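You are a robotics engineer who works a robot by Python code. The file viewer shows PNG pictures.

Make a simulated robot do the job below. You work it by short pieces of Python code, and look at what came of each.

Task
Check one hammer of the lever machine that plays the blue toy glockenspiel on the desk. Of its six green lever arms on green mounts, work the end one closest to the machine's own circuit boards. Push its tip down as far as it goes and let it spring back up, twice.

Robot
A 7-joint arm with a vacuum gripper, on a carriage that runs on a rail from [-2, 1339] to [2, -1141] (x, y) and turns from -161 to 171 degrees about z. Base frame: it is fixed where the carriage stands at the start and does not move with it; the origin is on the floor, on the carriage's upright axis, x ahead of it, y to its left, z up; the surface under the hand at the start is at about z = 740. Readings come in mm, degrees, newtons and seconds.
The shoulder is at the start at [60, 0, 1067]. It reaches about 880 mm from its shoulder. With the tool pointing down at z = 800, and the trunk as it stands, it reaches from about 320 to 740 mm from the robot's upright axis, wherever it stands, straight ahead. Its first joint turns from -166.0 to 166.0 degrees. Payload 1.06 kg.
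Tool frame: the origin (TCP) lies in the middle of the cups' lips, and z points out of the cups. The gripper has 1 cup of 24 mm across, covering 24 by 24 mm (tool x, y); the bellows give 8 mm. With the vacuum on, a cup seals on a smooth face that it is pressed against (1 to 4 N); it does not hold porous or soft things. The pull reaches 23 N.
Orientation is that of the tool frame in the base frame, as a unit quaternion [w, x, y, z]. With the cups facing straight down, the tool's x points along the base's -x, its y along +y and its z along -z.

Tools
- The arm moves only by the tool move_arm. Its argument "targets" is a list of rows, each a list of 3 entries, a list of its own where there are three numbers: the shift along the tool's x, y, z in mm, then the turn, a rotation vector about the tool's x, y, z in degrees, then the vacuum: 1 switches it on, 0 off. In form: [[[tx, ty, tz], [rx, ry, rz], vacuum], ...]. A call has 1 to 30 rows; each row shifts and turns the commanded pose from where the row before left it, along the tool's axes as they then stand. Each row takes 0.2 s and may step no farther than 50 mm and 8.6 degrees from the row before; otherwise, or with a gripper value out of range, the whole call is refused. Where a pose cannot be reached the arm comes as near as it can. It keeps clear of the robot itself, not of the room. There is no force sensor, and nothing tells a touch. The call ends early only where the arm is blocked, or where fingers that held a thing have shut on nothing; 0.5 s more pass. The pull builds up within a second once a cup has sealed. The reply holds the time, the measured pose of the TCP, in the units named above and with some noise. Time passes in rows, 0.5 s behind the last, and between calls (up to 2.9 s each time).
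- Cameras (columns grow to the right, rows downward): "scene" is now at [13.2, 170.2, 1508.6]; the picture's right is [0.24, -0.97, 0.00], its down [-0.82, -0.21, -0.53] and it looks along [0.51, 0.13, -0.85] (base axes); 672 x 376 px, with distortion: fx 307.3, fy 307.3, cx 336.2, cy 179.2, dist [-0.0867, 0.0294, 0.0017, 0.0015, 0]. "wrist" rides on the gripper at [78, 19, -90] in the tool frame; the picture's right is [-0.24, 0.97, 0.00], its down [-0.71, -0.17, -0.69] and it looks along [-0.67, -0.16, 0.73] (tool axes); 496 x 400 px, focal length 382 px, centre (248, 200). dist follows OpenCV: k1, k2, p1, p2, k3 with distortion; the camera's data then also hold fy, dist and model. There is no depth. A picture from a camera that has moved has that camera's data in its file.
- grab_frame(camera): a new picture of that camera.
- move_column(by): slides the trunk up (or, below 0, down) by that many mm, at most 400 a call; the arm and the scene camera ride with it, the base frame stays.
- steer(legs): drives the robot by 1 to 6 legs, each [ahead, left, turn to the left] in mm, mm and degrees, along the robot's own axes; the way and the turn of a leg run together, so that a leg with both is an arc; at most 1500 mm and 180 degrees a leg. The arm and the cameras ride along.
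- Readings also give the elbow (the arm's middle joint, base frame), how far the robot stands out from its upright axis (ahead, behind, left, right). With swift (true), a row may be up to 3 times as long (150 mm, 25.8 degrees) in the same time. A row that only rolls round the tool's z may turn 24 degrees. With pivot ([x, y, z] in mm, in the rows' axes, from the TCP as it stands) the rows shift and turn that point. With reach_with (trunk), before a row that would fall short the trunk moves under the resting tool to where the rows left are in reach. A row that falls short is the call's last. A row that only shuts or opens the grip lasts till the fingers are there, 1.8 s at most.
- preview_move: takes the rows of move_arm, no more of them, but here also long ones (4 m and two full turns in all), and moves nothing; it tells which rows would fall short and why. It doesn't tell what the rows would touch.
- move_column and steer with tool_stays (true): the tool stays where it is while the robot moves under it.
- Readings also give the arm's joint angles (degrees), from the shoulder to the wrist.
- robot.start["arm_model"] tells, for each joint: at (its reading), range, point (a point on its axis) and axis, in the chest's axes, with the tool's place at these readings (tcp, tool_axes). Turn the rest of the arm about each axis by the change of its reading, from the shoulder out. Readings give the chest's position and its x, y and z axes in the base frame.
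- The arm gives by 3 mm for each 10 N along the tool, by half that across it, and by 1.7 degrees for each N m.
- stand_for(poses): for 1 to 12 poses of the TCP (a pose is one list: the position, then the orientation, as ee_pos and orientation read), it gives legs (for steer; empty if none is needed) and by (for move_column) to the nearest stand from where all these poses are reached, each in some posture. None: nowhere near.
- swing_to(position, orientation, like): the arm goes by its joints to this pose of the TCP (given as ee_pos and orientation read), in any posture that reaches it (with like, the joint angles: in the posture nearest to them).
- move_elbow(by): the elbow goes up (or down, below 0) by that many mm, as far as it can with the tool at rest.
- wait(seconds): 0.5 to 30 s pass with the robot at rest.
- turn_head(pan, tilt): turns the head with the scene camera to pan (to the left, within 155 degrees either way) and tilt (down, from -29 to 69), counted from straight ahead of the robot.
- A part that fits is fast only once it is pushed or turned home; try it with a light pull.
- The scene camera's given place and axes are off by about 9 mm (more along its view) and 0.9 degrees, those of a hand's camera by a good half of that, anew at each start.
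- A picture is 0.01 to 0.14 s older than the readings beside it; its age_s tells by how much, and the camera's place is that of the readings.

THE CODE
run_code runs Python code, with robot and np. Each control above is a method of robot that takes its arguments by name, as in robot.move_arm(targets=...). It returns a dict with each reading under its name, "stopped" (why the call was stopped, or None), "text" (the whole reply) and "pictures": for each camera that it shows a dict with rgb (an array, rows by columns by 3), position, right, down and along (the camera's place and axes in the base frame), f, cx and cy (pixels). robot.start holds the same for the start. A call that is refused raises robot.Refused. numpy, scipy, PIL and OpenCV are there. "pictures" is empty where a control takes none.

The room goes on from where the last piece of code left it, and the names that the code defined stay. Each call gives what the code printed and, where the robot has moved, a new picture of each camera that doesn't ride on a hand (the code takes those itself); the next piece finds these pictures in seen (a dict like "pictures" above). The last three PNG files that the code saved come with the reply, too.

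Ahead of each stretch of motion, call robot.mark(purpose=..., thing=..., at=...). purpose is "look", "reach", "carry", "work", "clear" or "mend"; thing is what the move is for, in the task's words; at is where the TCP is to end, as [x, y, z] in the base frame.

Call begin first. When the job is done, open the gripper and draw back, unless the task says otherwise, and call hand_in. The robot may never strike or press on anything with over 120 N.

Request:
begin()

```text
The code runs in /workdir/runs/start0.
clock: 0.0
ee_pos: [477.8, 154.6, 1013.1]
orientation: [0.0, 0.0, 1.0, 0.001]
joint angles: [-6.2, 18.2, 16.6, 105.9, -6.1, 56.8, 25.4]
elbow: [194.9, 22.4, 1371.7]
trunk travel left (down, up): [-474.0, 116.0]
robot x, y, heading: [-0.2, 3.4, 0.1]
stands out: [533.0, 223.0, 1550.0, 1351.0]
chest position: [0.5, -0.7, 1067.0]
chest axes: [[1.0, 0.0, 0.0], [0.0, 1.0, 0.0], [0.0, 0.0, 1.0]]
head pan, tilt: [14.0, 58.2]
at 0 s; pictures: scene
```

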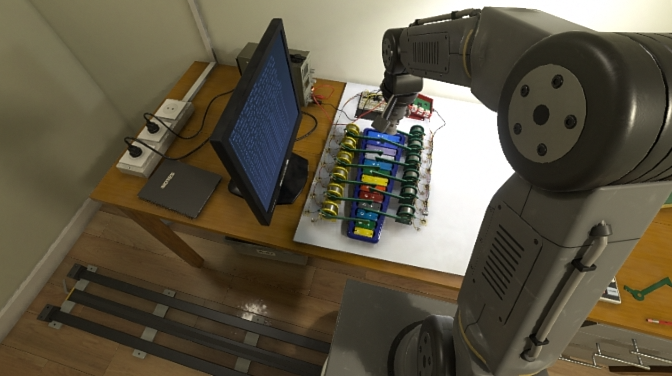

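```python
from PIL import Image
import cv2
print(robot.start.keys())
print(robot.start['text'])
print(robot.start['arm_model'])
s=robot.grab_frame(camera='scene'); w=robot.grab_frame(camera='wrist')
S0=s['pictures']['scene']; W0=w['pictures']['wrist']
for P in (S0,W0): print({k:v for k,v in P.items() if k!='rgb'})
Image.fromarray(S0['rgb'][70:260,290:460]).resize((170*6,190*6),Image.LANCZOS).save('s0.png')
Image.fromarray(W0['rgb']).resize((992,800),Image.LANCZOS).save('w0.png')
```

```text
dict_keys(['stopped', 'text', 'clock', 'ee_pos', 'orientation', 'joint angles', 'elbow', 'trunk travel left (down, up)', 'robot x, y, heading', 'stands out', 'chest position', 'chest axes', 'head pan, tilt', 'pictures', 'arm_model'])
clock: 0.0
ee_pos: [477.8, 154.6, 1013.1]
orientation: [0.0, 0.0, 1.0, 0.001]
joint angles: [-6.2, 18.2, 16.6, 105.9, -6.1, 56.8, 25.4]
elbow: [194.9, 22.4, 1371.7]
trunk travel left (down, up): [-474.0, 116.0]
robot x, y, heading: [-0.2, 3.4, 0.1]
stands out: [533.0, 223.0, 1550.0, 1351.0]
chest position: [0.5, -0.7, 1067.0]
chest axes: [[1.0, 0.0, 0.0], [0.0, 1.0, 0.0], [0.0, 0.0, 1.0]]
head pan, tilt: [14.0, 58.2]
{'at': [-6.22, 18.22, 16.56, 105.86, -6.12, 56.78, 25.35], 'range': [[-164.0, 164.0], [-84.0, 118.0], [-147.0, 147.0], [2.0, 147.0], [-164.0, 164.0], [-115.0, 115.0], [-172.0, 172.0]], 'point': [[60.0, 0.0, -163.7], [60.0, 0.0, 0.0], [90.9, 3.4, 94.4], [195.3, 25.3, 303.7], [299.3, 70.2, 273.5], [478.1, 154.9, 144.0], [478.1, 154.9, 74.0]], 'axis': [[0.0, 0.0, -1.0], [-0.1083, 0.9941, 0.0], [0.3108, 0.0339, 0.9499], [-0.3729, 0.9236, 0.0891], [0.7561, 0.3581, -0.5478], [-0.4281, 0.9037, -0.0001], [0.0001, -0.0001, -1.0]], 'slides': [False, False, False, False, False, False, False], 'tcp': [478.1, 154.9, -54.0], 'tool_axes': [[-1.0, 0.0001, -0.0001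], [0.0001, 1.0, -0.0001], [0.0001, -0.0001, -1.0]]}
{'position': array([  13.2,  170.2, 1508.6]), 'right': array([ 0.2425, -0.9701,  0.    ]), 'down': array([-0.8242, -0.206 , -0.5274]), 'along': array([ 0.5117,  0.1279, -0.8496]), 'f': 307.3, 'cx': 336.2, 'cy': 179.2, 'fy': 307.3, 'dist': array([-0.0867,  0.0294,  0.0017,  0.0015,  0.    ]), 'model': 'radial', 'age_s': 0.133}
{'position': array([ 400.1,  174.5, 1103.4]), 'right': array([2.352e-01, 9.719e-01, 5.000e-04]), 'down': array([ 0.7079, -0.1716,  0.6851]), 'along': array([ 0.666 , -0.1608, -0.7284]), 'f': 381.7, 'cx': 248.0, 'cy': 200.0, 'age_s': 0.136}
at 0 s; pictures: s0.png, w0.png
```

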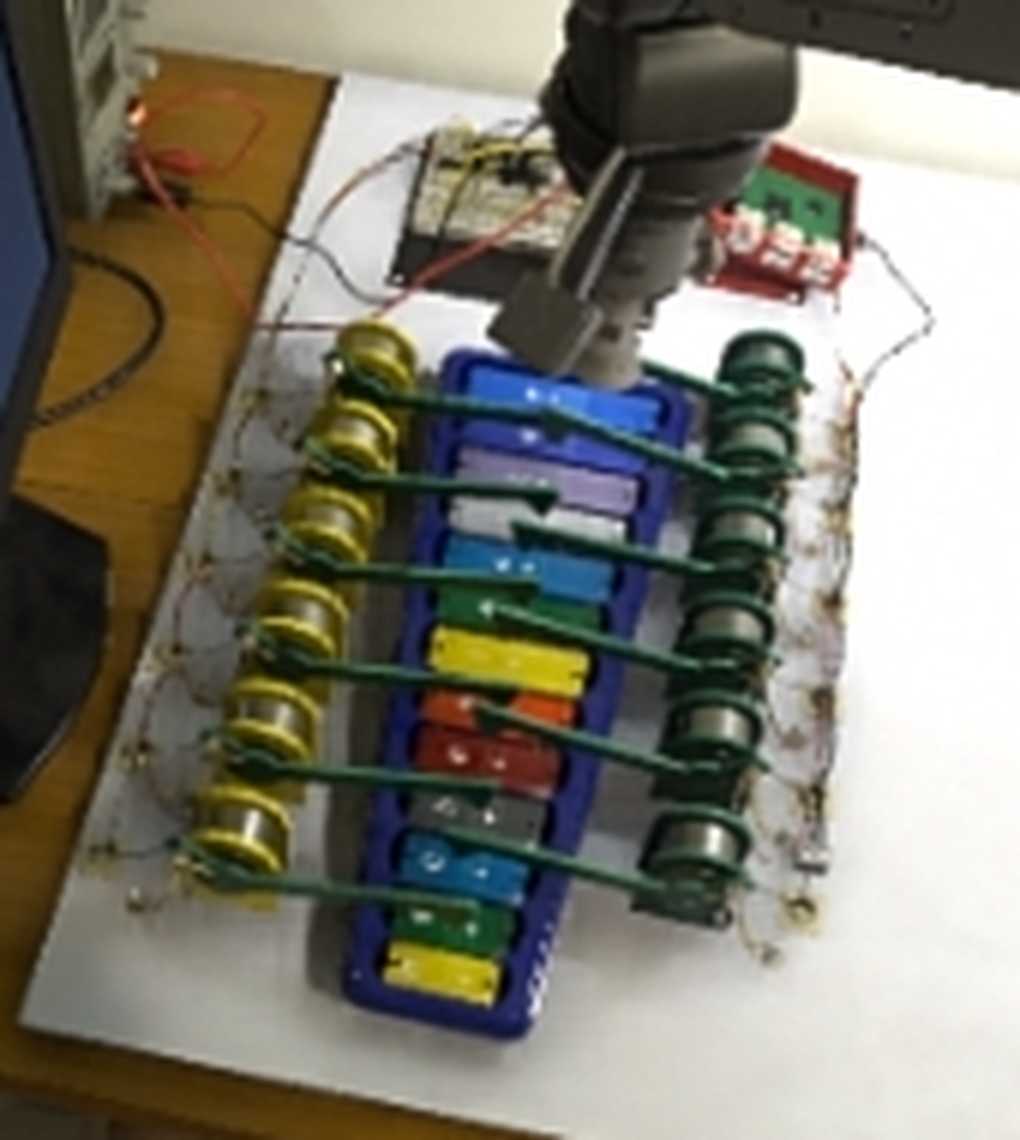

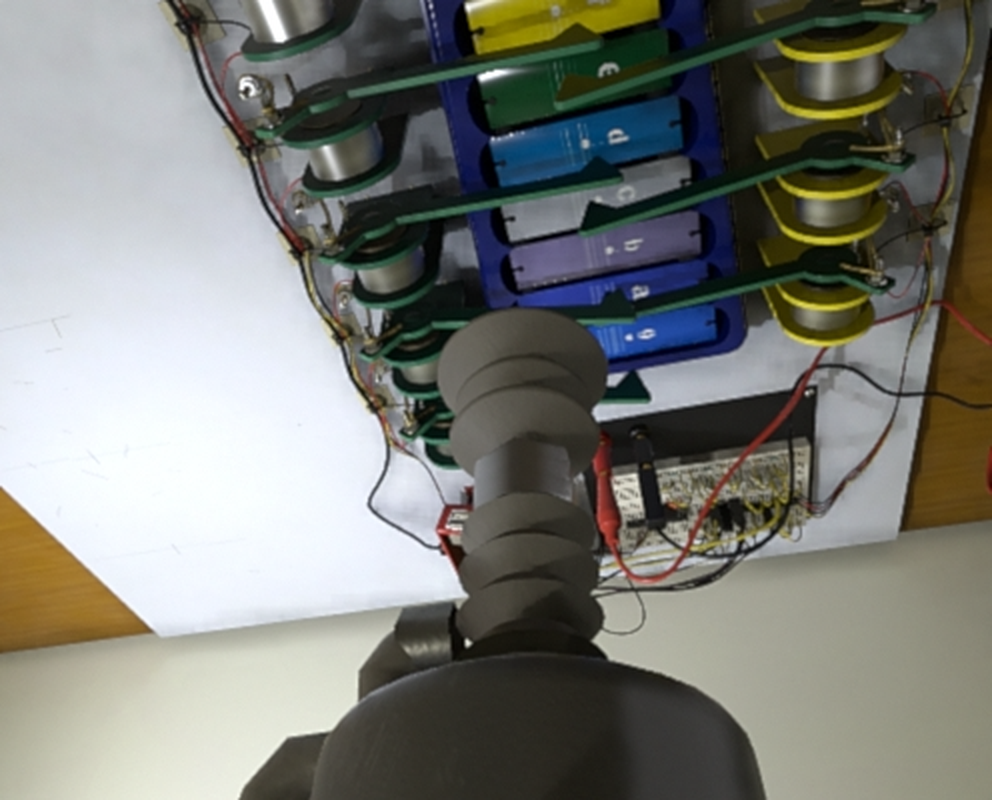

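```python
def ray(P,u,v):
    if 'dist' in P:
        K=np.array([[P['f'],0,P['cx']],[0,P['fy'],P['cy']],[0,0,1]])
        x,y=cv2.undistortPoints(np.array([[[u,v]]],float),K,np.array(P['dist']))[0,0]
    else:
        x,y=(u-P['cx'])/P['f'],(v-P['cy'])/P['f']
    d=x*P['right']+y*P['down']+P['along']
    return np.array(P['position']),d/np.linalg.norm(d)
def atz(P,u,v,z):
    o,d=ray(P,u,v); return o+d*(z-o[2])/d[2]
def proj(P,X):
    d=np.array(X,float)-P['position']; c=np.array([d@P['right'],d@P['down'],d@P['along']])
    if 'dist' in P:
        K=np.array([[P['f'],0,P['cx']],[0,P['fy'],P['cy']],[0,0,1]])
        return cv2.projectPoints(c[None],np.zeros(3),np.zeros(3),K,np.array(P['dist']))[0][0,0]
    return np.array([P['cx']+P['f']*c[0]/c[2],P['cy']+P['f']*c[1]/c[2]])
def tri(obs):
    A=np.zeros((3,3));b=np.zeros(3);R=[]
    for P,u,v in obs:
        o,d=ray(P,u,v);M=np.eye(3)-np.outer(d,d);A+=M;b+=M@o;R.append((M,o))
    X=np.linalg.solve(A,b)
    return X.round(1),[round(float(np.linalg.norm(M@(X-o))),1) for M,o in R]
from PIL import ImageDraw
def crop(P,box,k,name,grid=10,gain=1.0,pts=()):
    x0,y0,x1,y1=box
    a=P['rgb'][y0:y1,x0:x1].astype(float)
    a=(255*(a/255)**(1/gain)).clip(0,255).astype(np.uint8)
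    im=Image.fromarray(a).resize(((x1-x0)*k,(y1-y0)*k),Image.BICUBIC);d=ImageDraw.Draw(im)
    for x in range((x0//grid+1)*grid,x1,grid):
        X=(x-x0+.5)*k;d.line([X,0,X,8],fill=(255,0,0));d.text((X+2,8),str(x),fill=(255,0,0))
    for y in range((y0//grid+1)*grid,y1,grid):
        Y=(y-y0+.5)*k;d.line([0,Y,8,Y],fill=(255,0,0));d.text((10,Y-4),str(y),fill=(255,0,0))
    for u,v in pts:
        X=(u-x0+.5)*k;Y=(v-y0+.5)*k;d.ellipse([X-2,Y-2,X+2,Y+2],outline=(255,0,255))
    im.save(name)
def avg(cam,n=6):
    Ps=[robot.grab_frame(camera=cam)['pictures'][cam] for i in range(n)]
    P=dict(Ps[-1]);P['rgb']=np.mean([p['rgb'] for p in Ps],0).astype(np.uint8)
    for k in ('position','right','down','along'): P[k]=np.mean([p[k] for p in Ps],0)
    return P
crop(W0,(170,110,350,250),6,'w0.png',gain=1.5)
crop(S0,(350,105,440,175),12,'s0.png',gain=1.4)
print(s['text'],w['text'])
```

```text
taken taken
at 0 s; pictures: w0.png, s0.png
```

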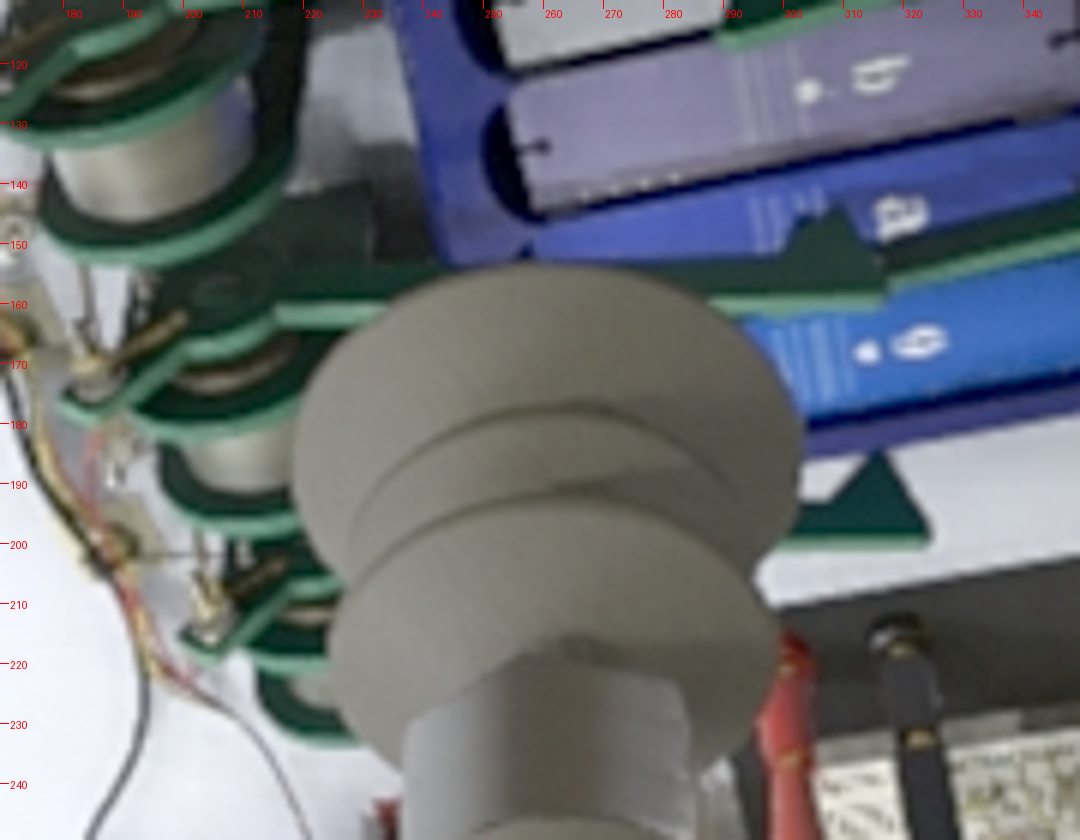

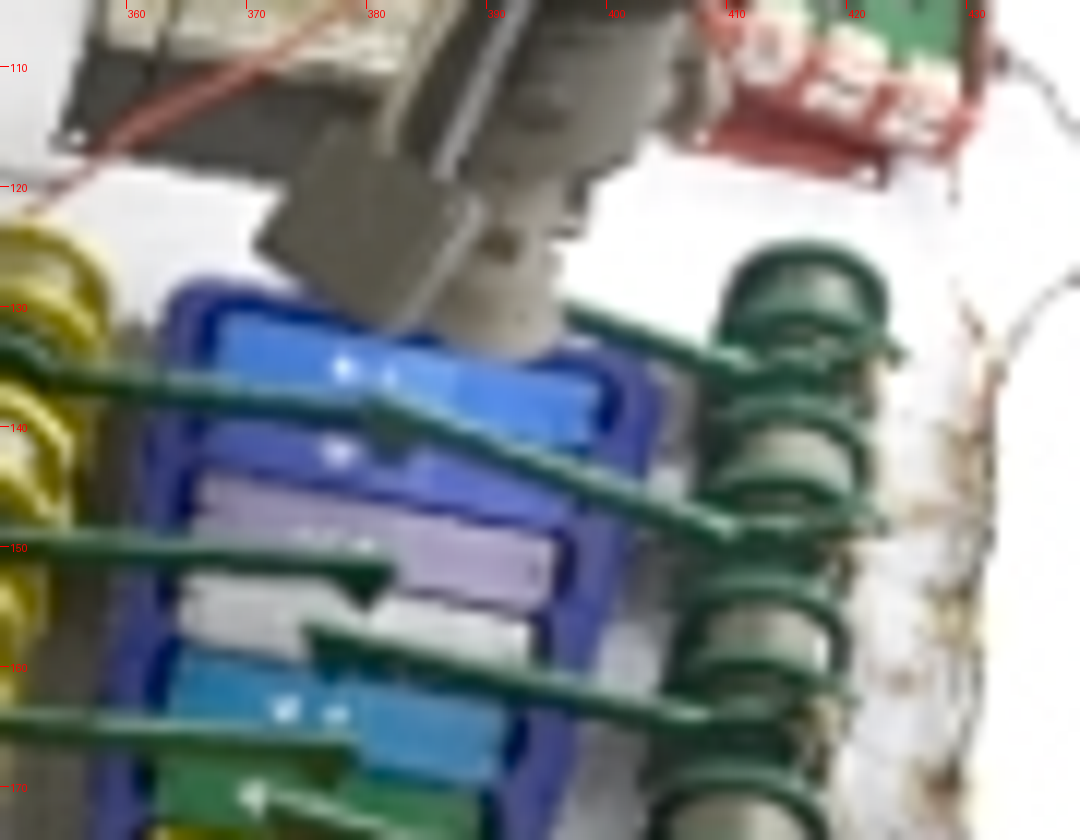

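```python
for z in (760,780,800,820,840):
    print(z,'tip',atz(W0,324.5,199.5,z).round(),'tip2',atz(W0,317,159.5,z).round(),atz(S0,380,138,z).round(),'tail',atz(W0,200,217,z).round(),'g',atz(W0,314,168,z).round())
# common features
print('tip3',tri([(W0,310,88),(S0,375,156.5)]))
print('tip4',tri([(W0,301,23),(S0,369.5,170.5)]))
print('paper corner',tri([(W0,449,270),(S0,290+340/6-.5,70+75/6-.5)]),atz(W0,449,270,740),atz(S0,290+340/6-.5,70+75/6-.5,740))
print('bb corner',atz(W0,408,193,742),atz(S0,353.7,116.5,742))
crop(W0,(60,0,496,260),3,'w0.png',grid=20,gain=1.4)
```

```text
760 tip [736. 191. 760.] tip2 [672. 189. 760.] [645. 186. 760.] tail [729.  31. 760.] g [683. 184. 760.]
780 tip [716. 190. 780.] tip2 [656. 188. 780.] [628. 186. 780.] tail [710.  40. 780.] g [667. 183. 780.]
800 tip [696. 189. 800.] tip2 [640. 187. 800.] [611. 186. 800.] tail [690.  48. 800.] g [650. 183. 800.]
820 tip [677. 188. 820.] tip2 [624. 186. 820.] [594. 185. 820.] tail [671.  56. 820.] g [634. 182. 820.]
840 tip [657. 187. 840.] tip2 [608. 185. 840.] [578. 185. 840.] tail [652.  65. 840.] g [617. 182. 840.]
tip3 (array([614.2, 192.8, 701.8]), [2.2, 2.2])
tip4 (array([527.7, 194.7, 743.3]), [1.7, 1.7])
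paper corner (array([808.2, 326. , 827.2]), [10.9, 10.9]) [954.80948066 367.22362162 740.        ] [896.80945228 353.14543708 740.        ]
bb corner [766.79539372 296.34605198 742.        ] [731.25839354 288.79696225 742.        ]
at 0 s; pictures: w0.png
```

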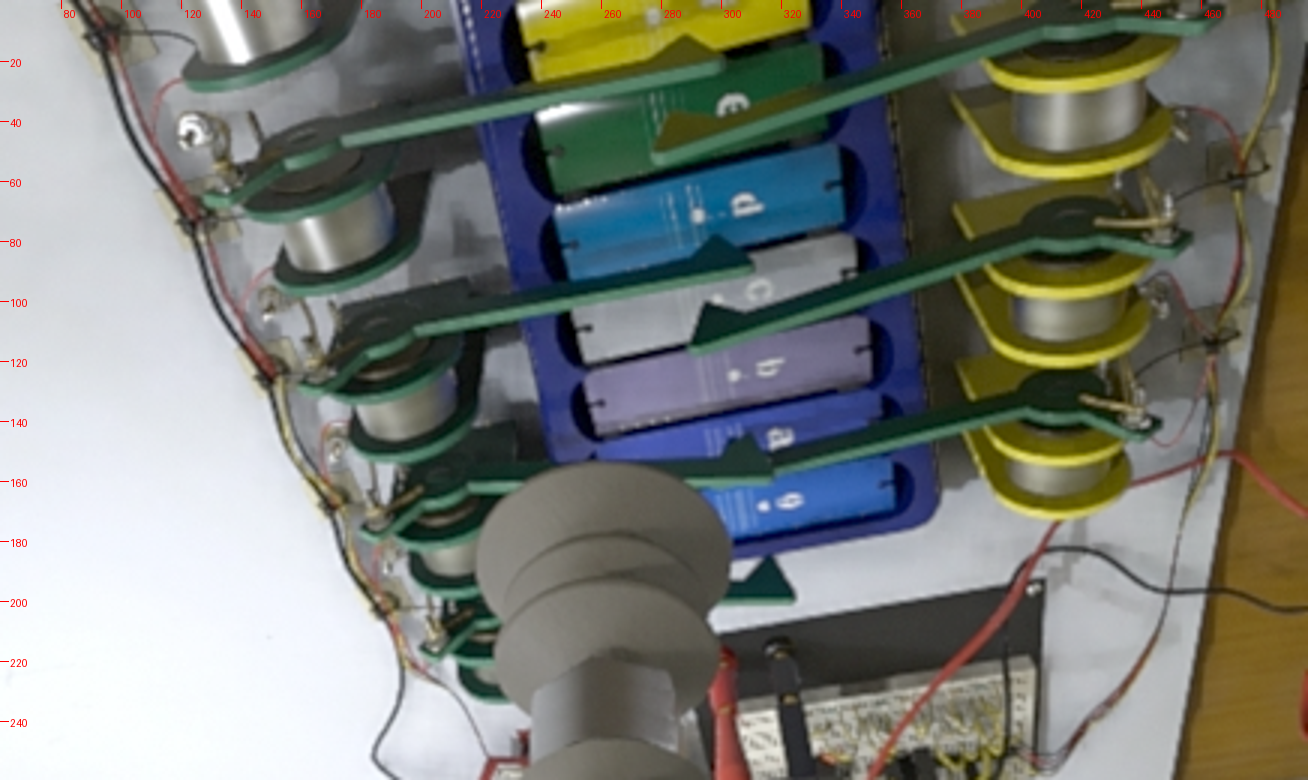

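```python
from scipy.spatial.transform import Rotation as Rot
def q2R(q): return Rot.from_quat([q[1],q[2],q[3],q[0]])
R0=Rot.from_matrix(np.diag([-1.,1,-1]))
cur={'p':np.array([478.,154.8,1013.]),'R':R0}
def rows_to(p,yaw,n,ease=True,start=None):
    st=start or cur
    p0,Ra=st['p'],st['R'];Rb=Rot.from_euler('z',yaw,degrees=True)*R0
    rv=(Ra.inv()*Rb).as_rotvec();rows=[];pp,Rp=p0,Ra
    for i in range(1,n+1):
        t=i/n;s_=(1-np.cos(np.pi*t))/2 if ease else t
        pi=p0+(np.array(p,float)-p0)*s_;Ri=Ra*Rot.from_rotvec(rv*s_)
        rows.append([Rp.inv().apply(pi-pp).tolist(),np.degrees((Rp.inv()*Ri).as_rotvec()).tolist(),0]);pp,Rp=pi,Ri
    return rows,{'p':pp,'R':Rp}
def go(p,yaw,n):
    rows,end=rows_to(p,yaw,n)
    r=robot.move_arm(targets=rows);cur.update(end)
    print(r['stopped'],r['ee_pos'],r['orientation'],r['joint angles'],r['chest position'],list(r['pictures']))
    return r
ra,e=rows_to([600,170,935],-25,8);rb,e=rows_to([685,180,870],-42,6,start=e);rc,e=rows_to([690,180,780],-42,4,start=e)
print(robot.preview_move(targets=ra+rb+rc)['text'])
print(w.keys())
```

```text
every row is in reach
dict_keys(['stopped', 'text', 'taken', 'pictures'])
at 0 s; pictures: scene
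```

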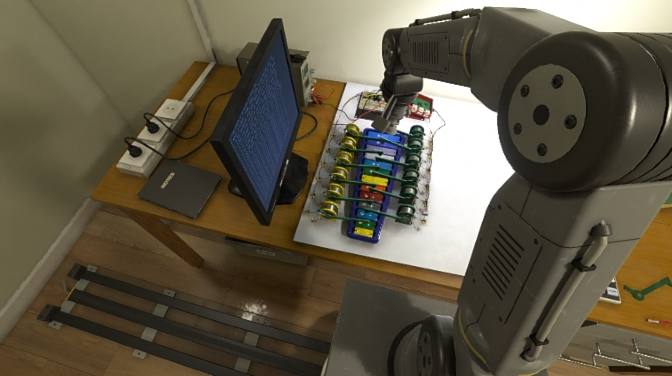

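```python
W0=avg('wrist',5)
robot.mark(purpose='reach',thing='tip of the end green lever arm on a green mount, closest to the circuit boards',at=[600,170,935])
r1=go([600,170,935],-25,8)
W1=avg('wrist',5);S1=avg('scene',3)
print({k:v for k,v in W1.items() if k!='rgb'})
crop(W1,(0,0,496,400),3,'w1.png',grid=20,gain=1.3)
crop(S1,(330,80,450,190),9,'s1.png',gain=1.3)
```

```text
None [599.3, 170.5, 933.2] [-0.002, 0.215, 0.977, 0.0] [-11.9, 43.0, 8.7, 79.5, -6.9, 58.2, 46.7] [0.6, -0.7, 1067.0] []
{'position': array([ 535.8,  220.4, 1022.7]), 'right': array([ 0.6198,  0.7847, -0.0024]), 'down': array([ 0.5746, -0.4517,  0.6825]), 'along': array([ 0.5345, -0.4245, -0.7308]), 'f': 381.7, 'cx': 248.0, 'cy': 200.0, 'age_s': 0.13}
at 2 s; pictures: scene, w1.png, s1.png
```

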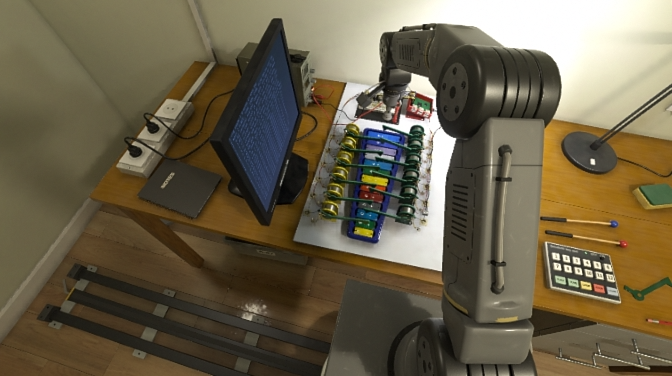

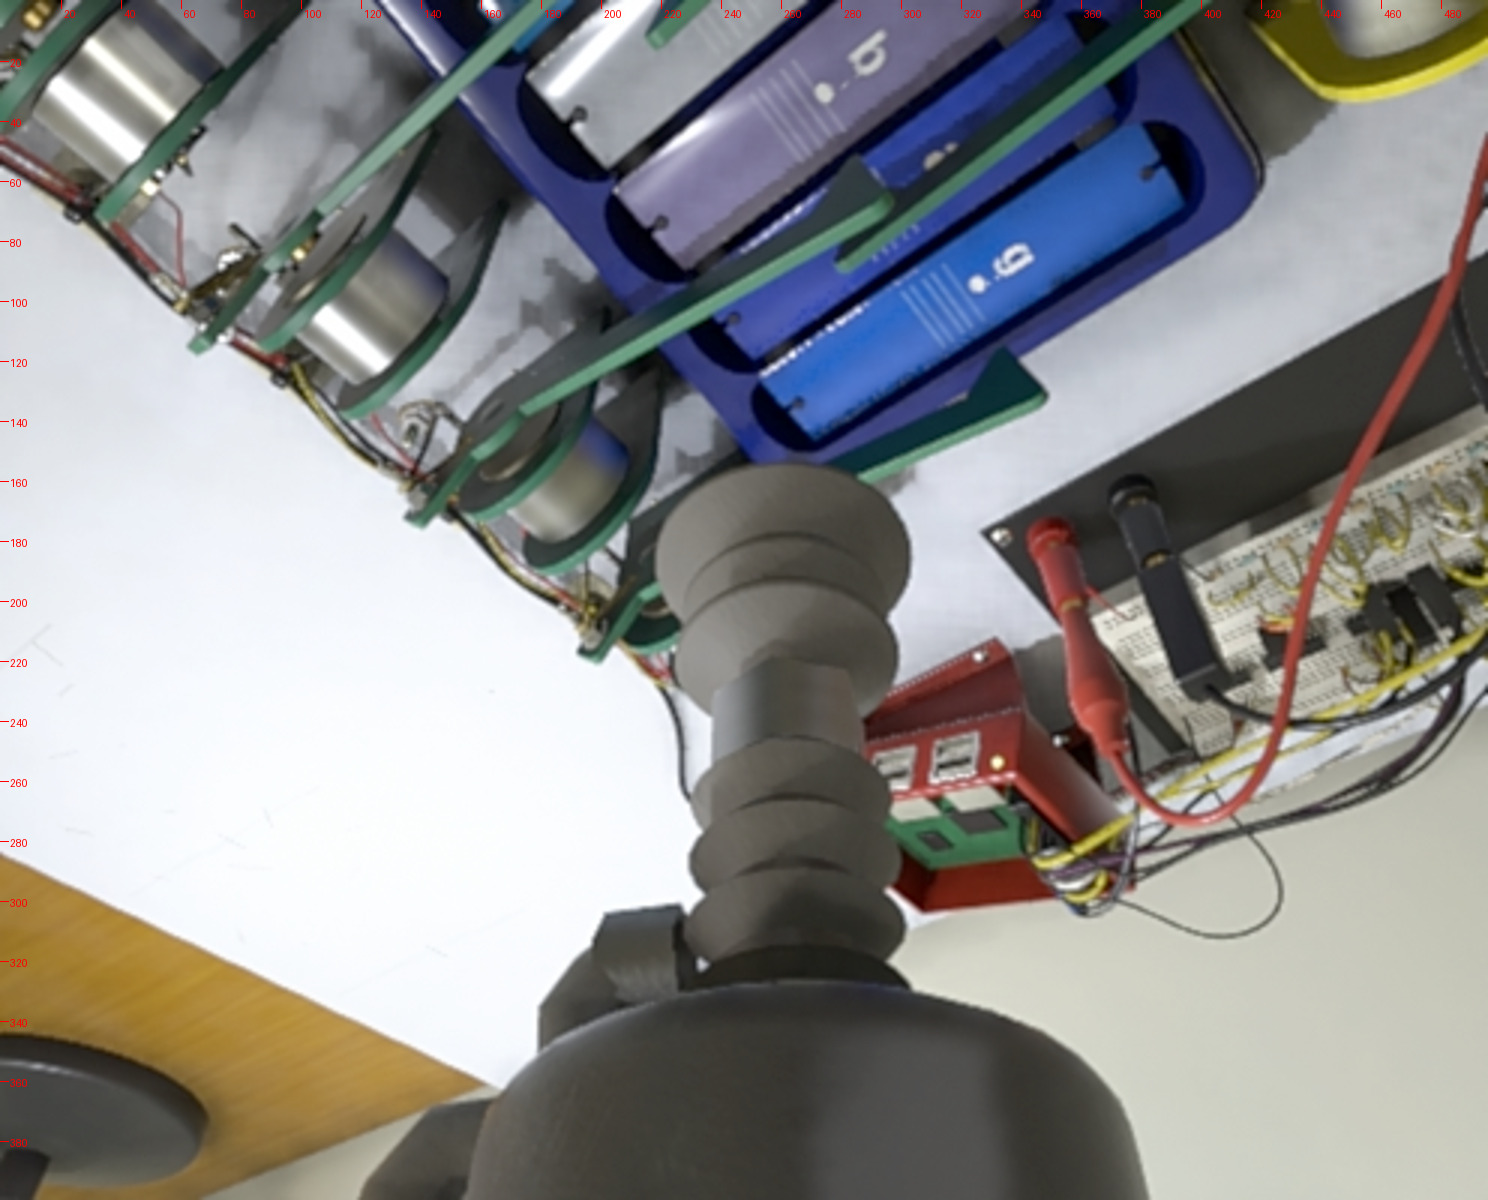

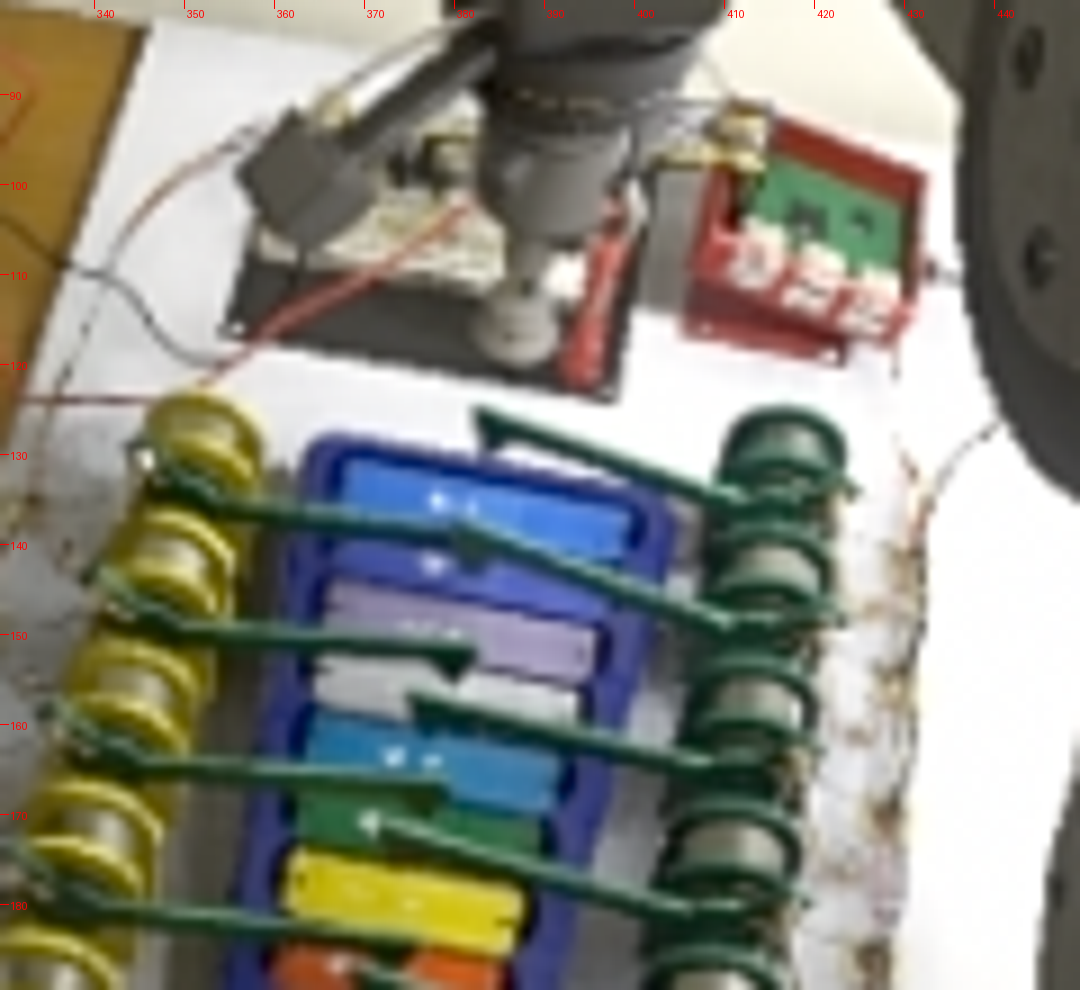

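```python
F={'tip':[(324.5,199.7),(347.5,132.5)],'apex':[(315.7,184),(333.5,115)],'gdot':[(314,168),(325,94.3)],'bdot':[(304.2,124.6),(274.3,30.4)],
'tip2':[(317,159.2),(296,68.5)],'tail':[(204.5,219),(197,218.5)],'tail2':[(184.5,178.5),(139.5,174)],'bpin':[(260,133.7),(219.7,73.3)],'knee2':[(215,162),(173,136.5)]}
for k,v in F.items(): print(k,tri([(W0,*v[0]),(W1,*v[1])]))
crop(W1,(230,30,410,170),7,'w1.png',gain=1.3)
crop(W0,(230,90,410,230),7,'w0.png',gain=1.3)
crop(W1,(200,140,320,340),6,'cup.png',gain=1.3)
```

```text
tip (array([675.9, 187.5, 821.5]), [0.2, 0.2])
apex (array([676.6, 182.2, 794.7]), [0.0, 0.0])
gdot (array([668.7, 183.2, 777.7]), [0.4, 0.4])
bdot (array([612. , 180.4, 777.3]), [0.3, 0.3])
tip2 (array([620.6, 185.8, 824.4]), [0.4, 0.4])
tail (array([675.1,  60.3, 820.2]), [0.1, 0.1])
tail2 (array([620.1,  57.1, 816.5]), [0.5, 0.5])
bpin (array([611.7, 135.7, 778.1]), [0.3, 0.3])
knee2 (array([619.4,  87.6, 799.9]), [0.2, 0.2])
at 2 s; pictures: w1.png, w0.png, cup.png
```

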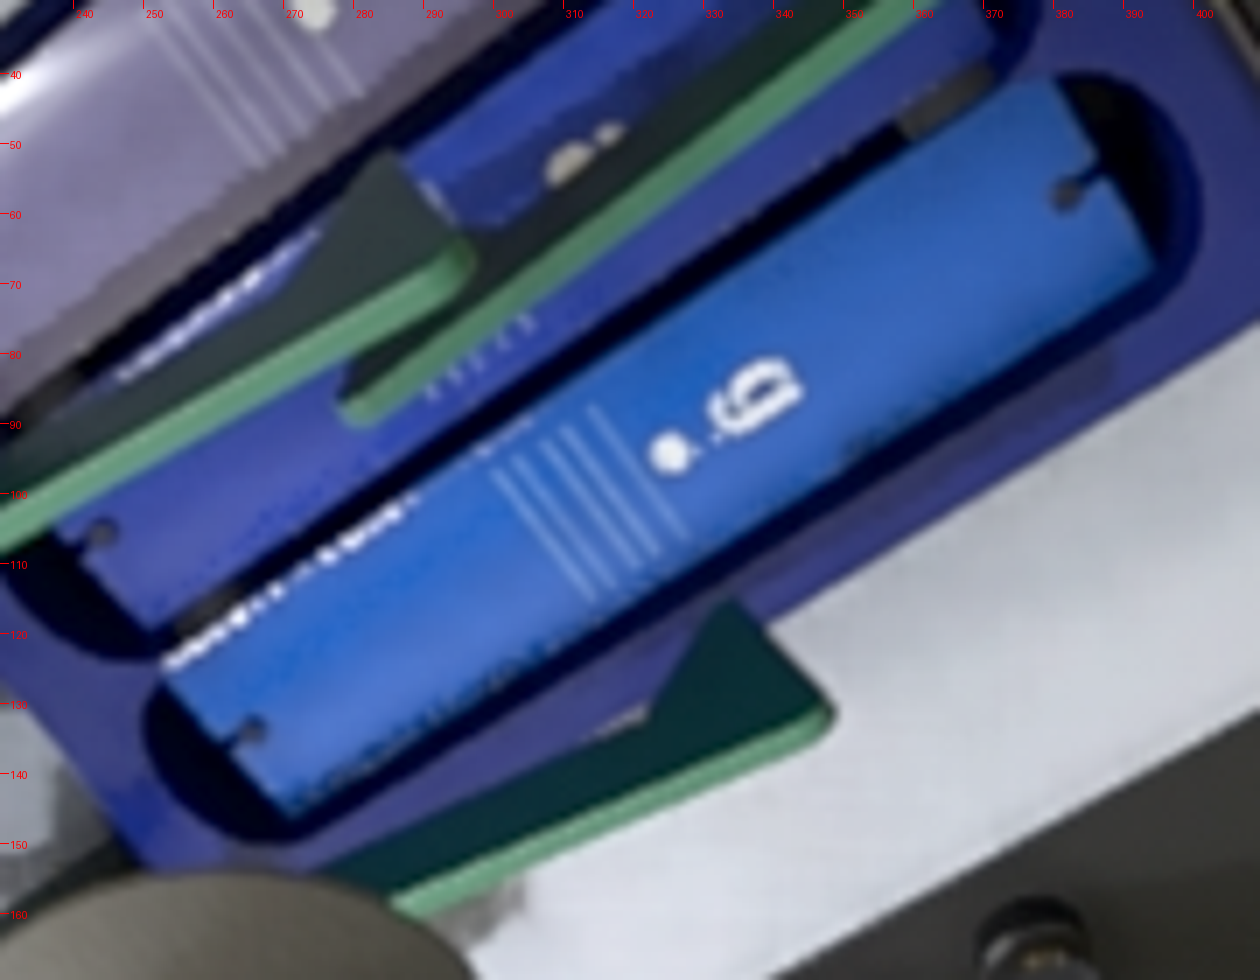

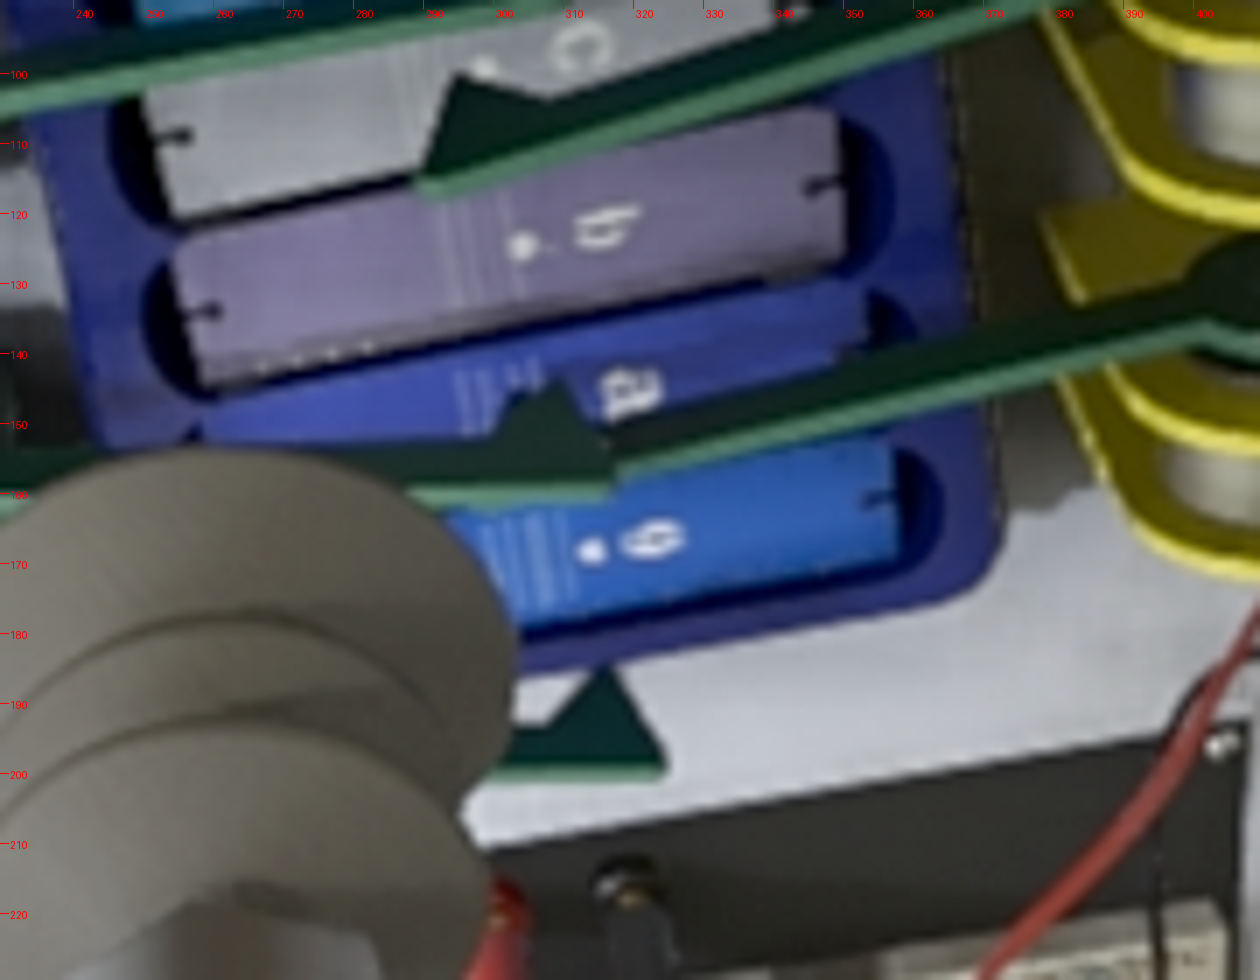

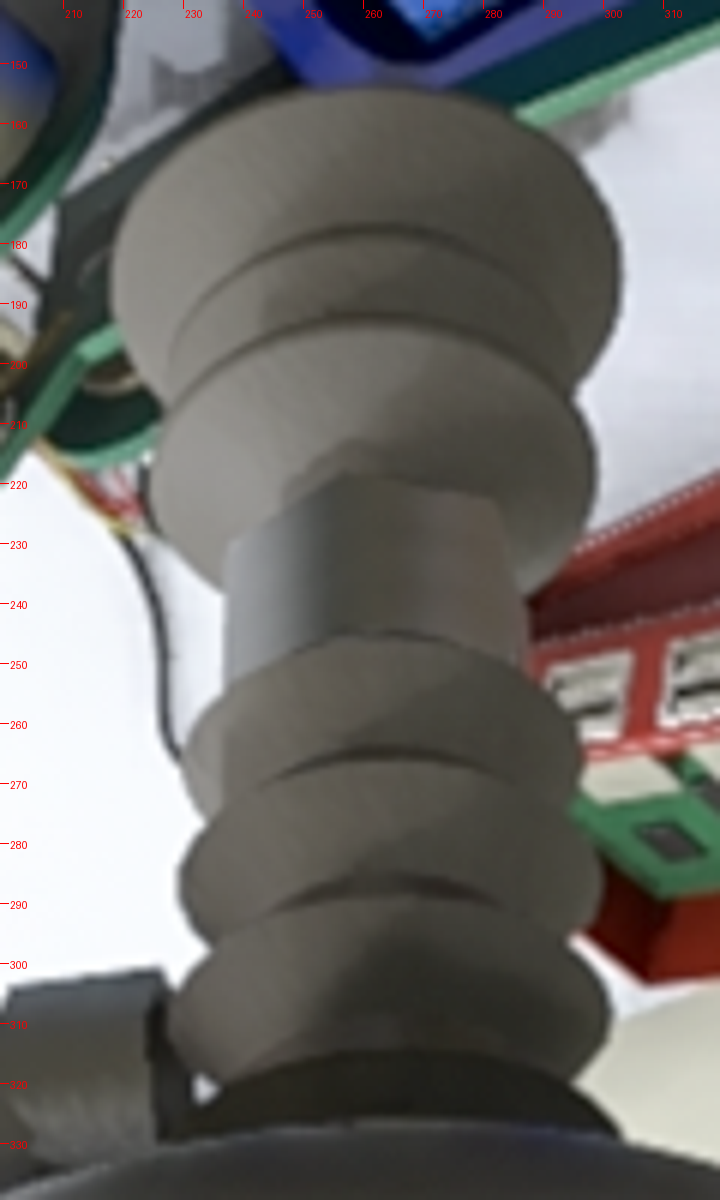

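```python
robot.mark(purpose='reach',thing='tip of the end green lever arm on a green mount, closest to the circuit boards',at=[677,178,853])
r2=go([677,178,853],-50,7)
W2=avg('wrist',6);S2=avg('scene',3)
print({k:v for k,v in W2.items() if k!='rgb'})
crop(W2,(0,0,496,400),3,'w2.png',grid=20,gain=1.3)
crop(W2,(170,20,350,170),7,'w2b.png',gain=1.3)
crop(S2,(330,80,450,190),9,'s2.png',gain=1.3)
```

```text
None [674.5, 177.7, 851.4] [-0.001, 0.424, 0.905, 0.001] [-15.0, 64.3, 2.5, 53.2, -2.4, 62.6, 67.3] [0.5, -0.7, 1067.0] []
{'position': array([639.9, 250.2, 942.7]), 'right': array([ 8.972e-01,  4.418e-01, -1.000e-04]), 'down': array([ 0.3223, -0.6545,  0.6839]), 'along': array([ 0.302 , -0.6136, -0.7295]), 'f': 381.7, 'cx': 248.0, 'cy': 200.0, 'age_s': 0.118}
at 4 s; pictures: scene, w2.png, w2b.png, s2.png
```

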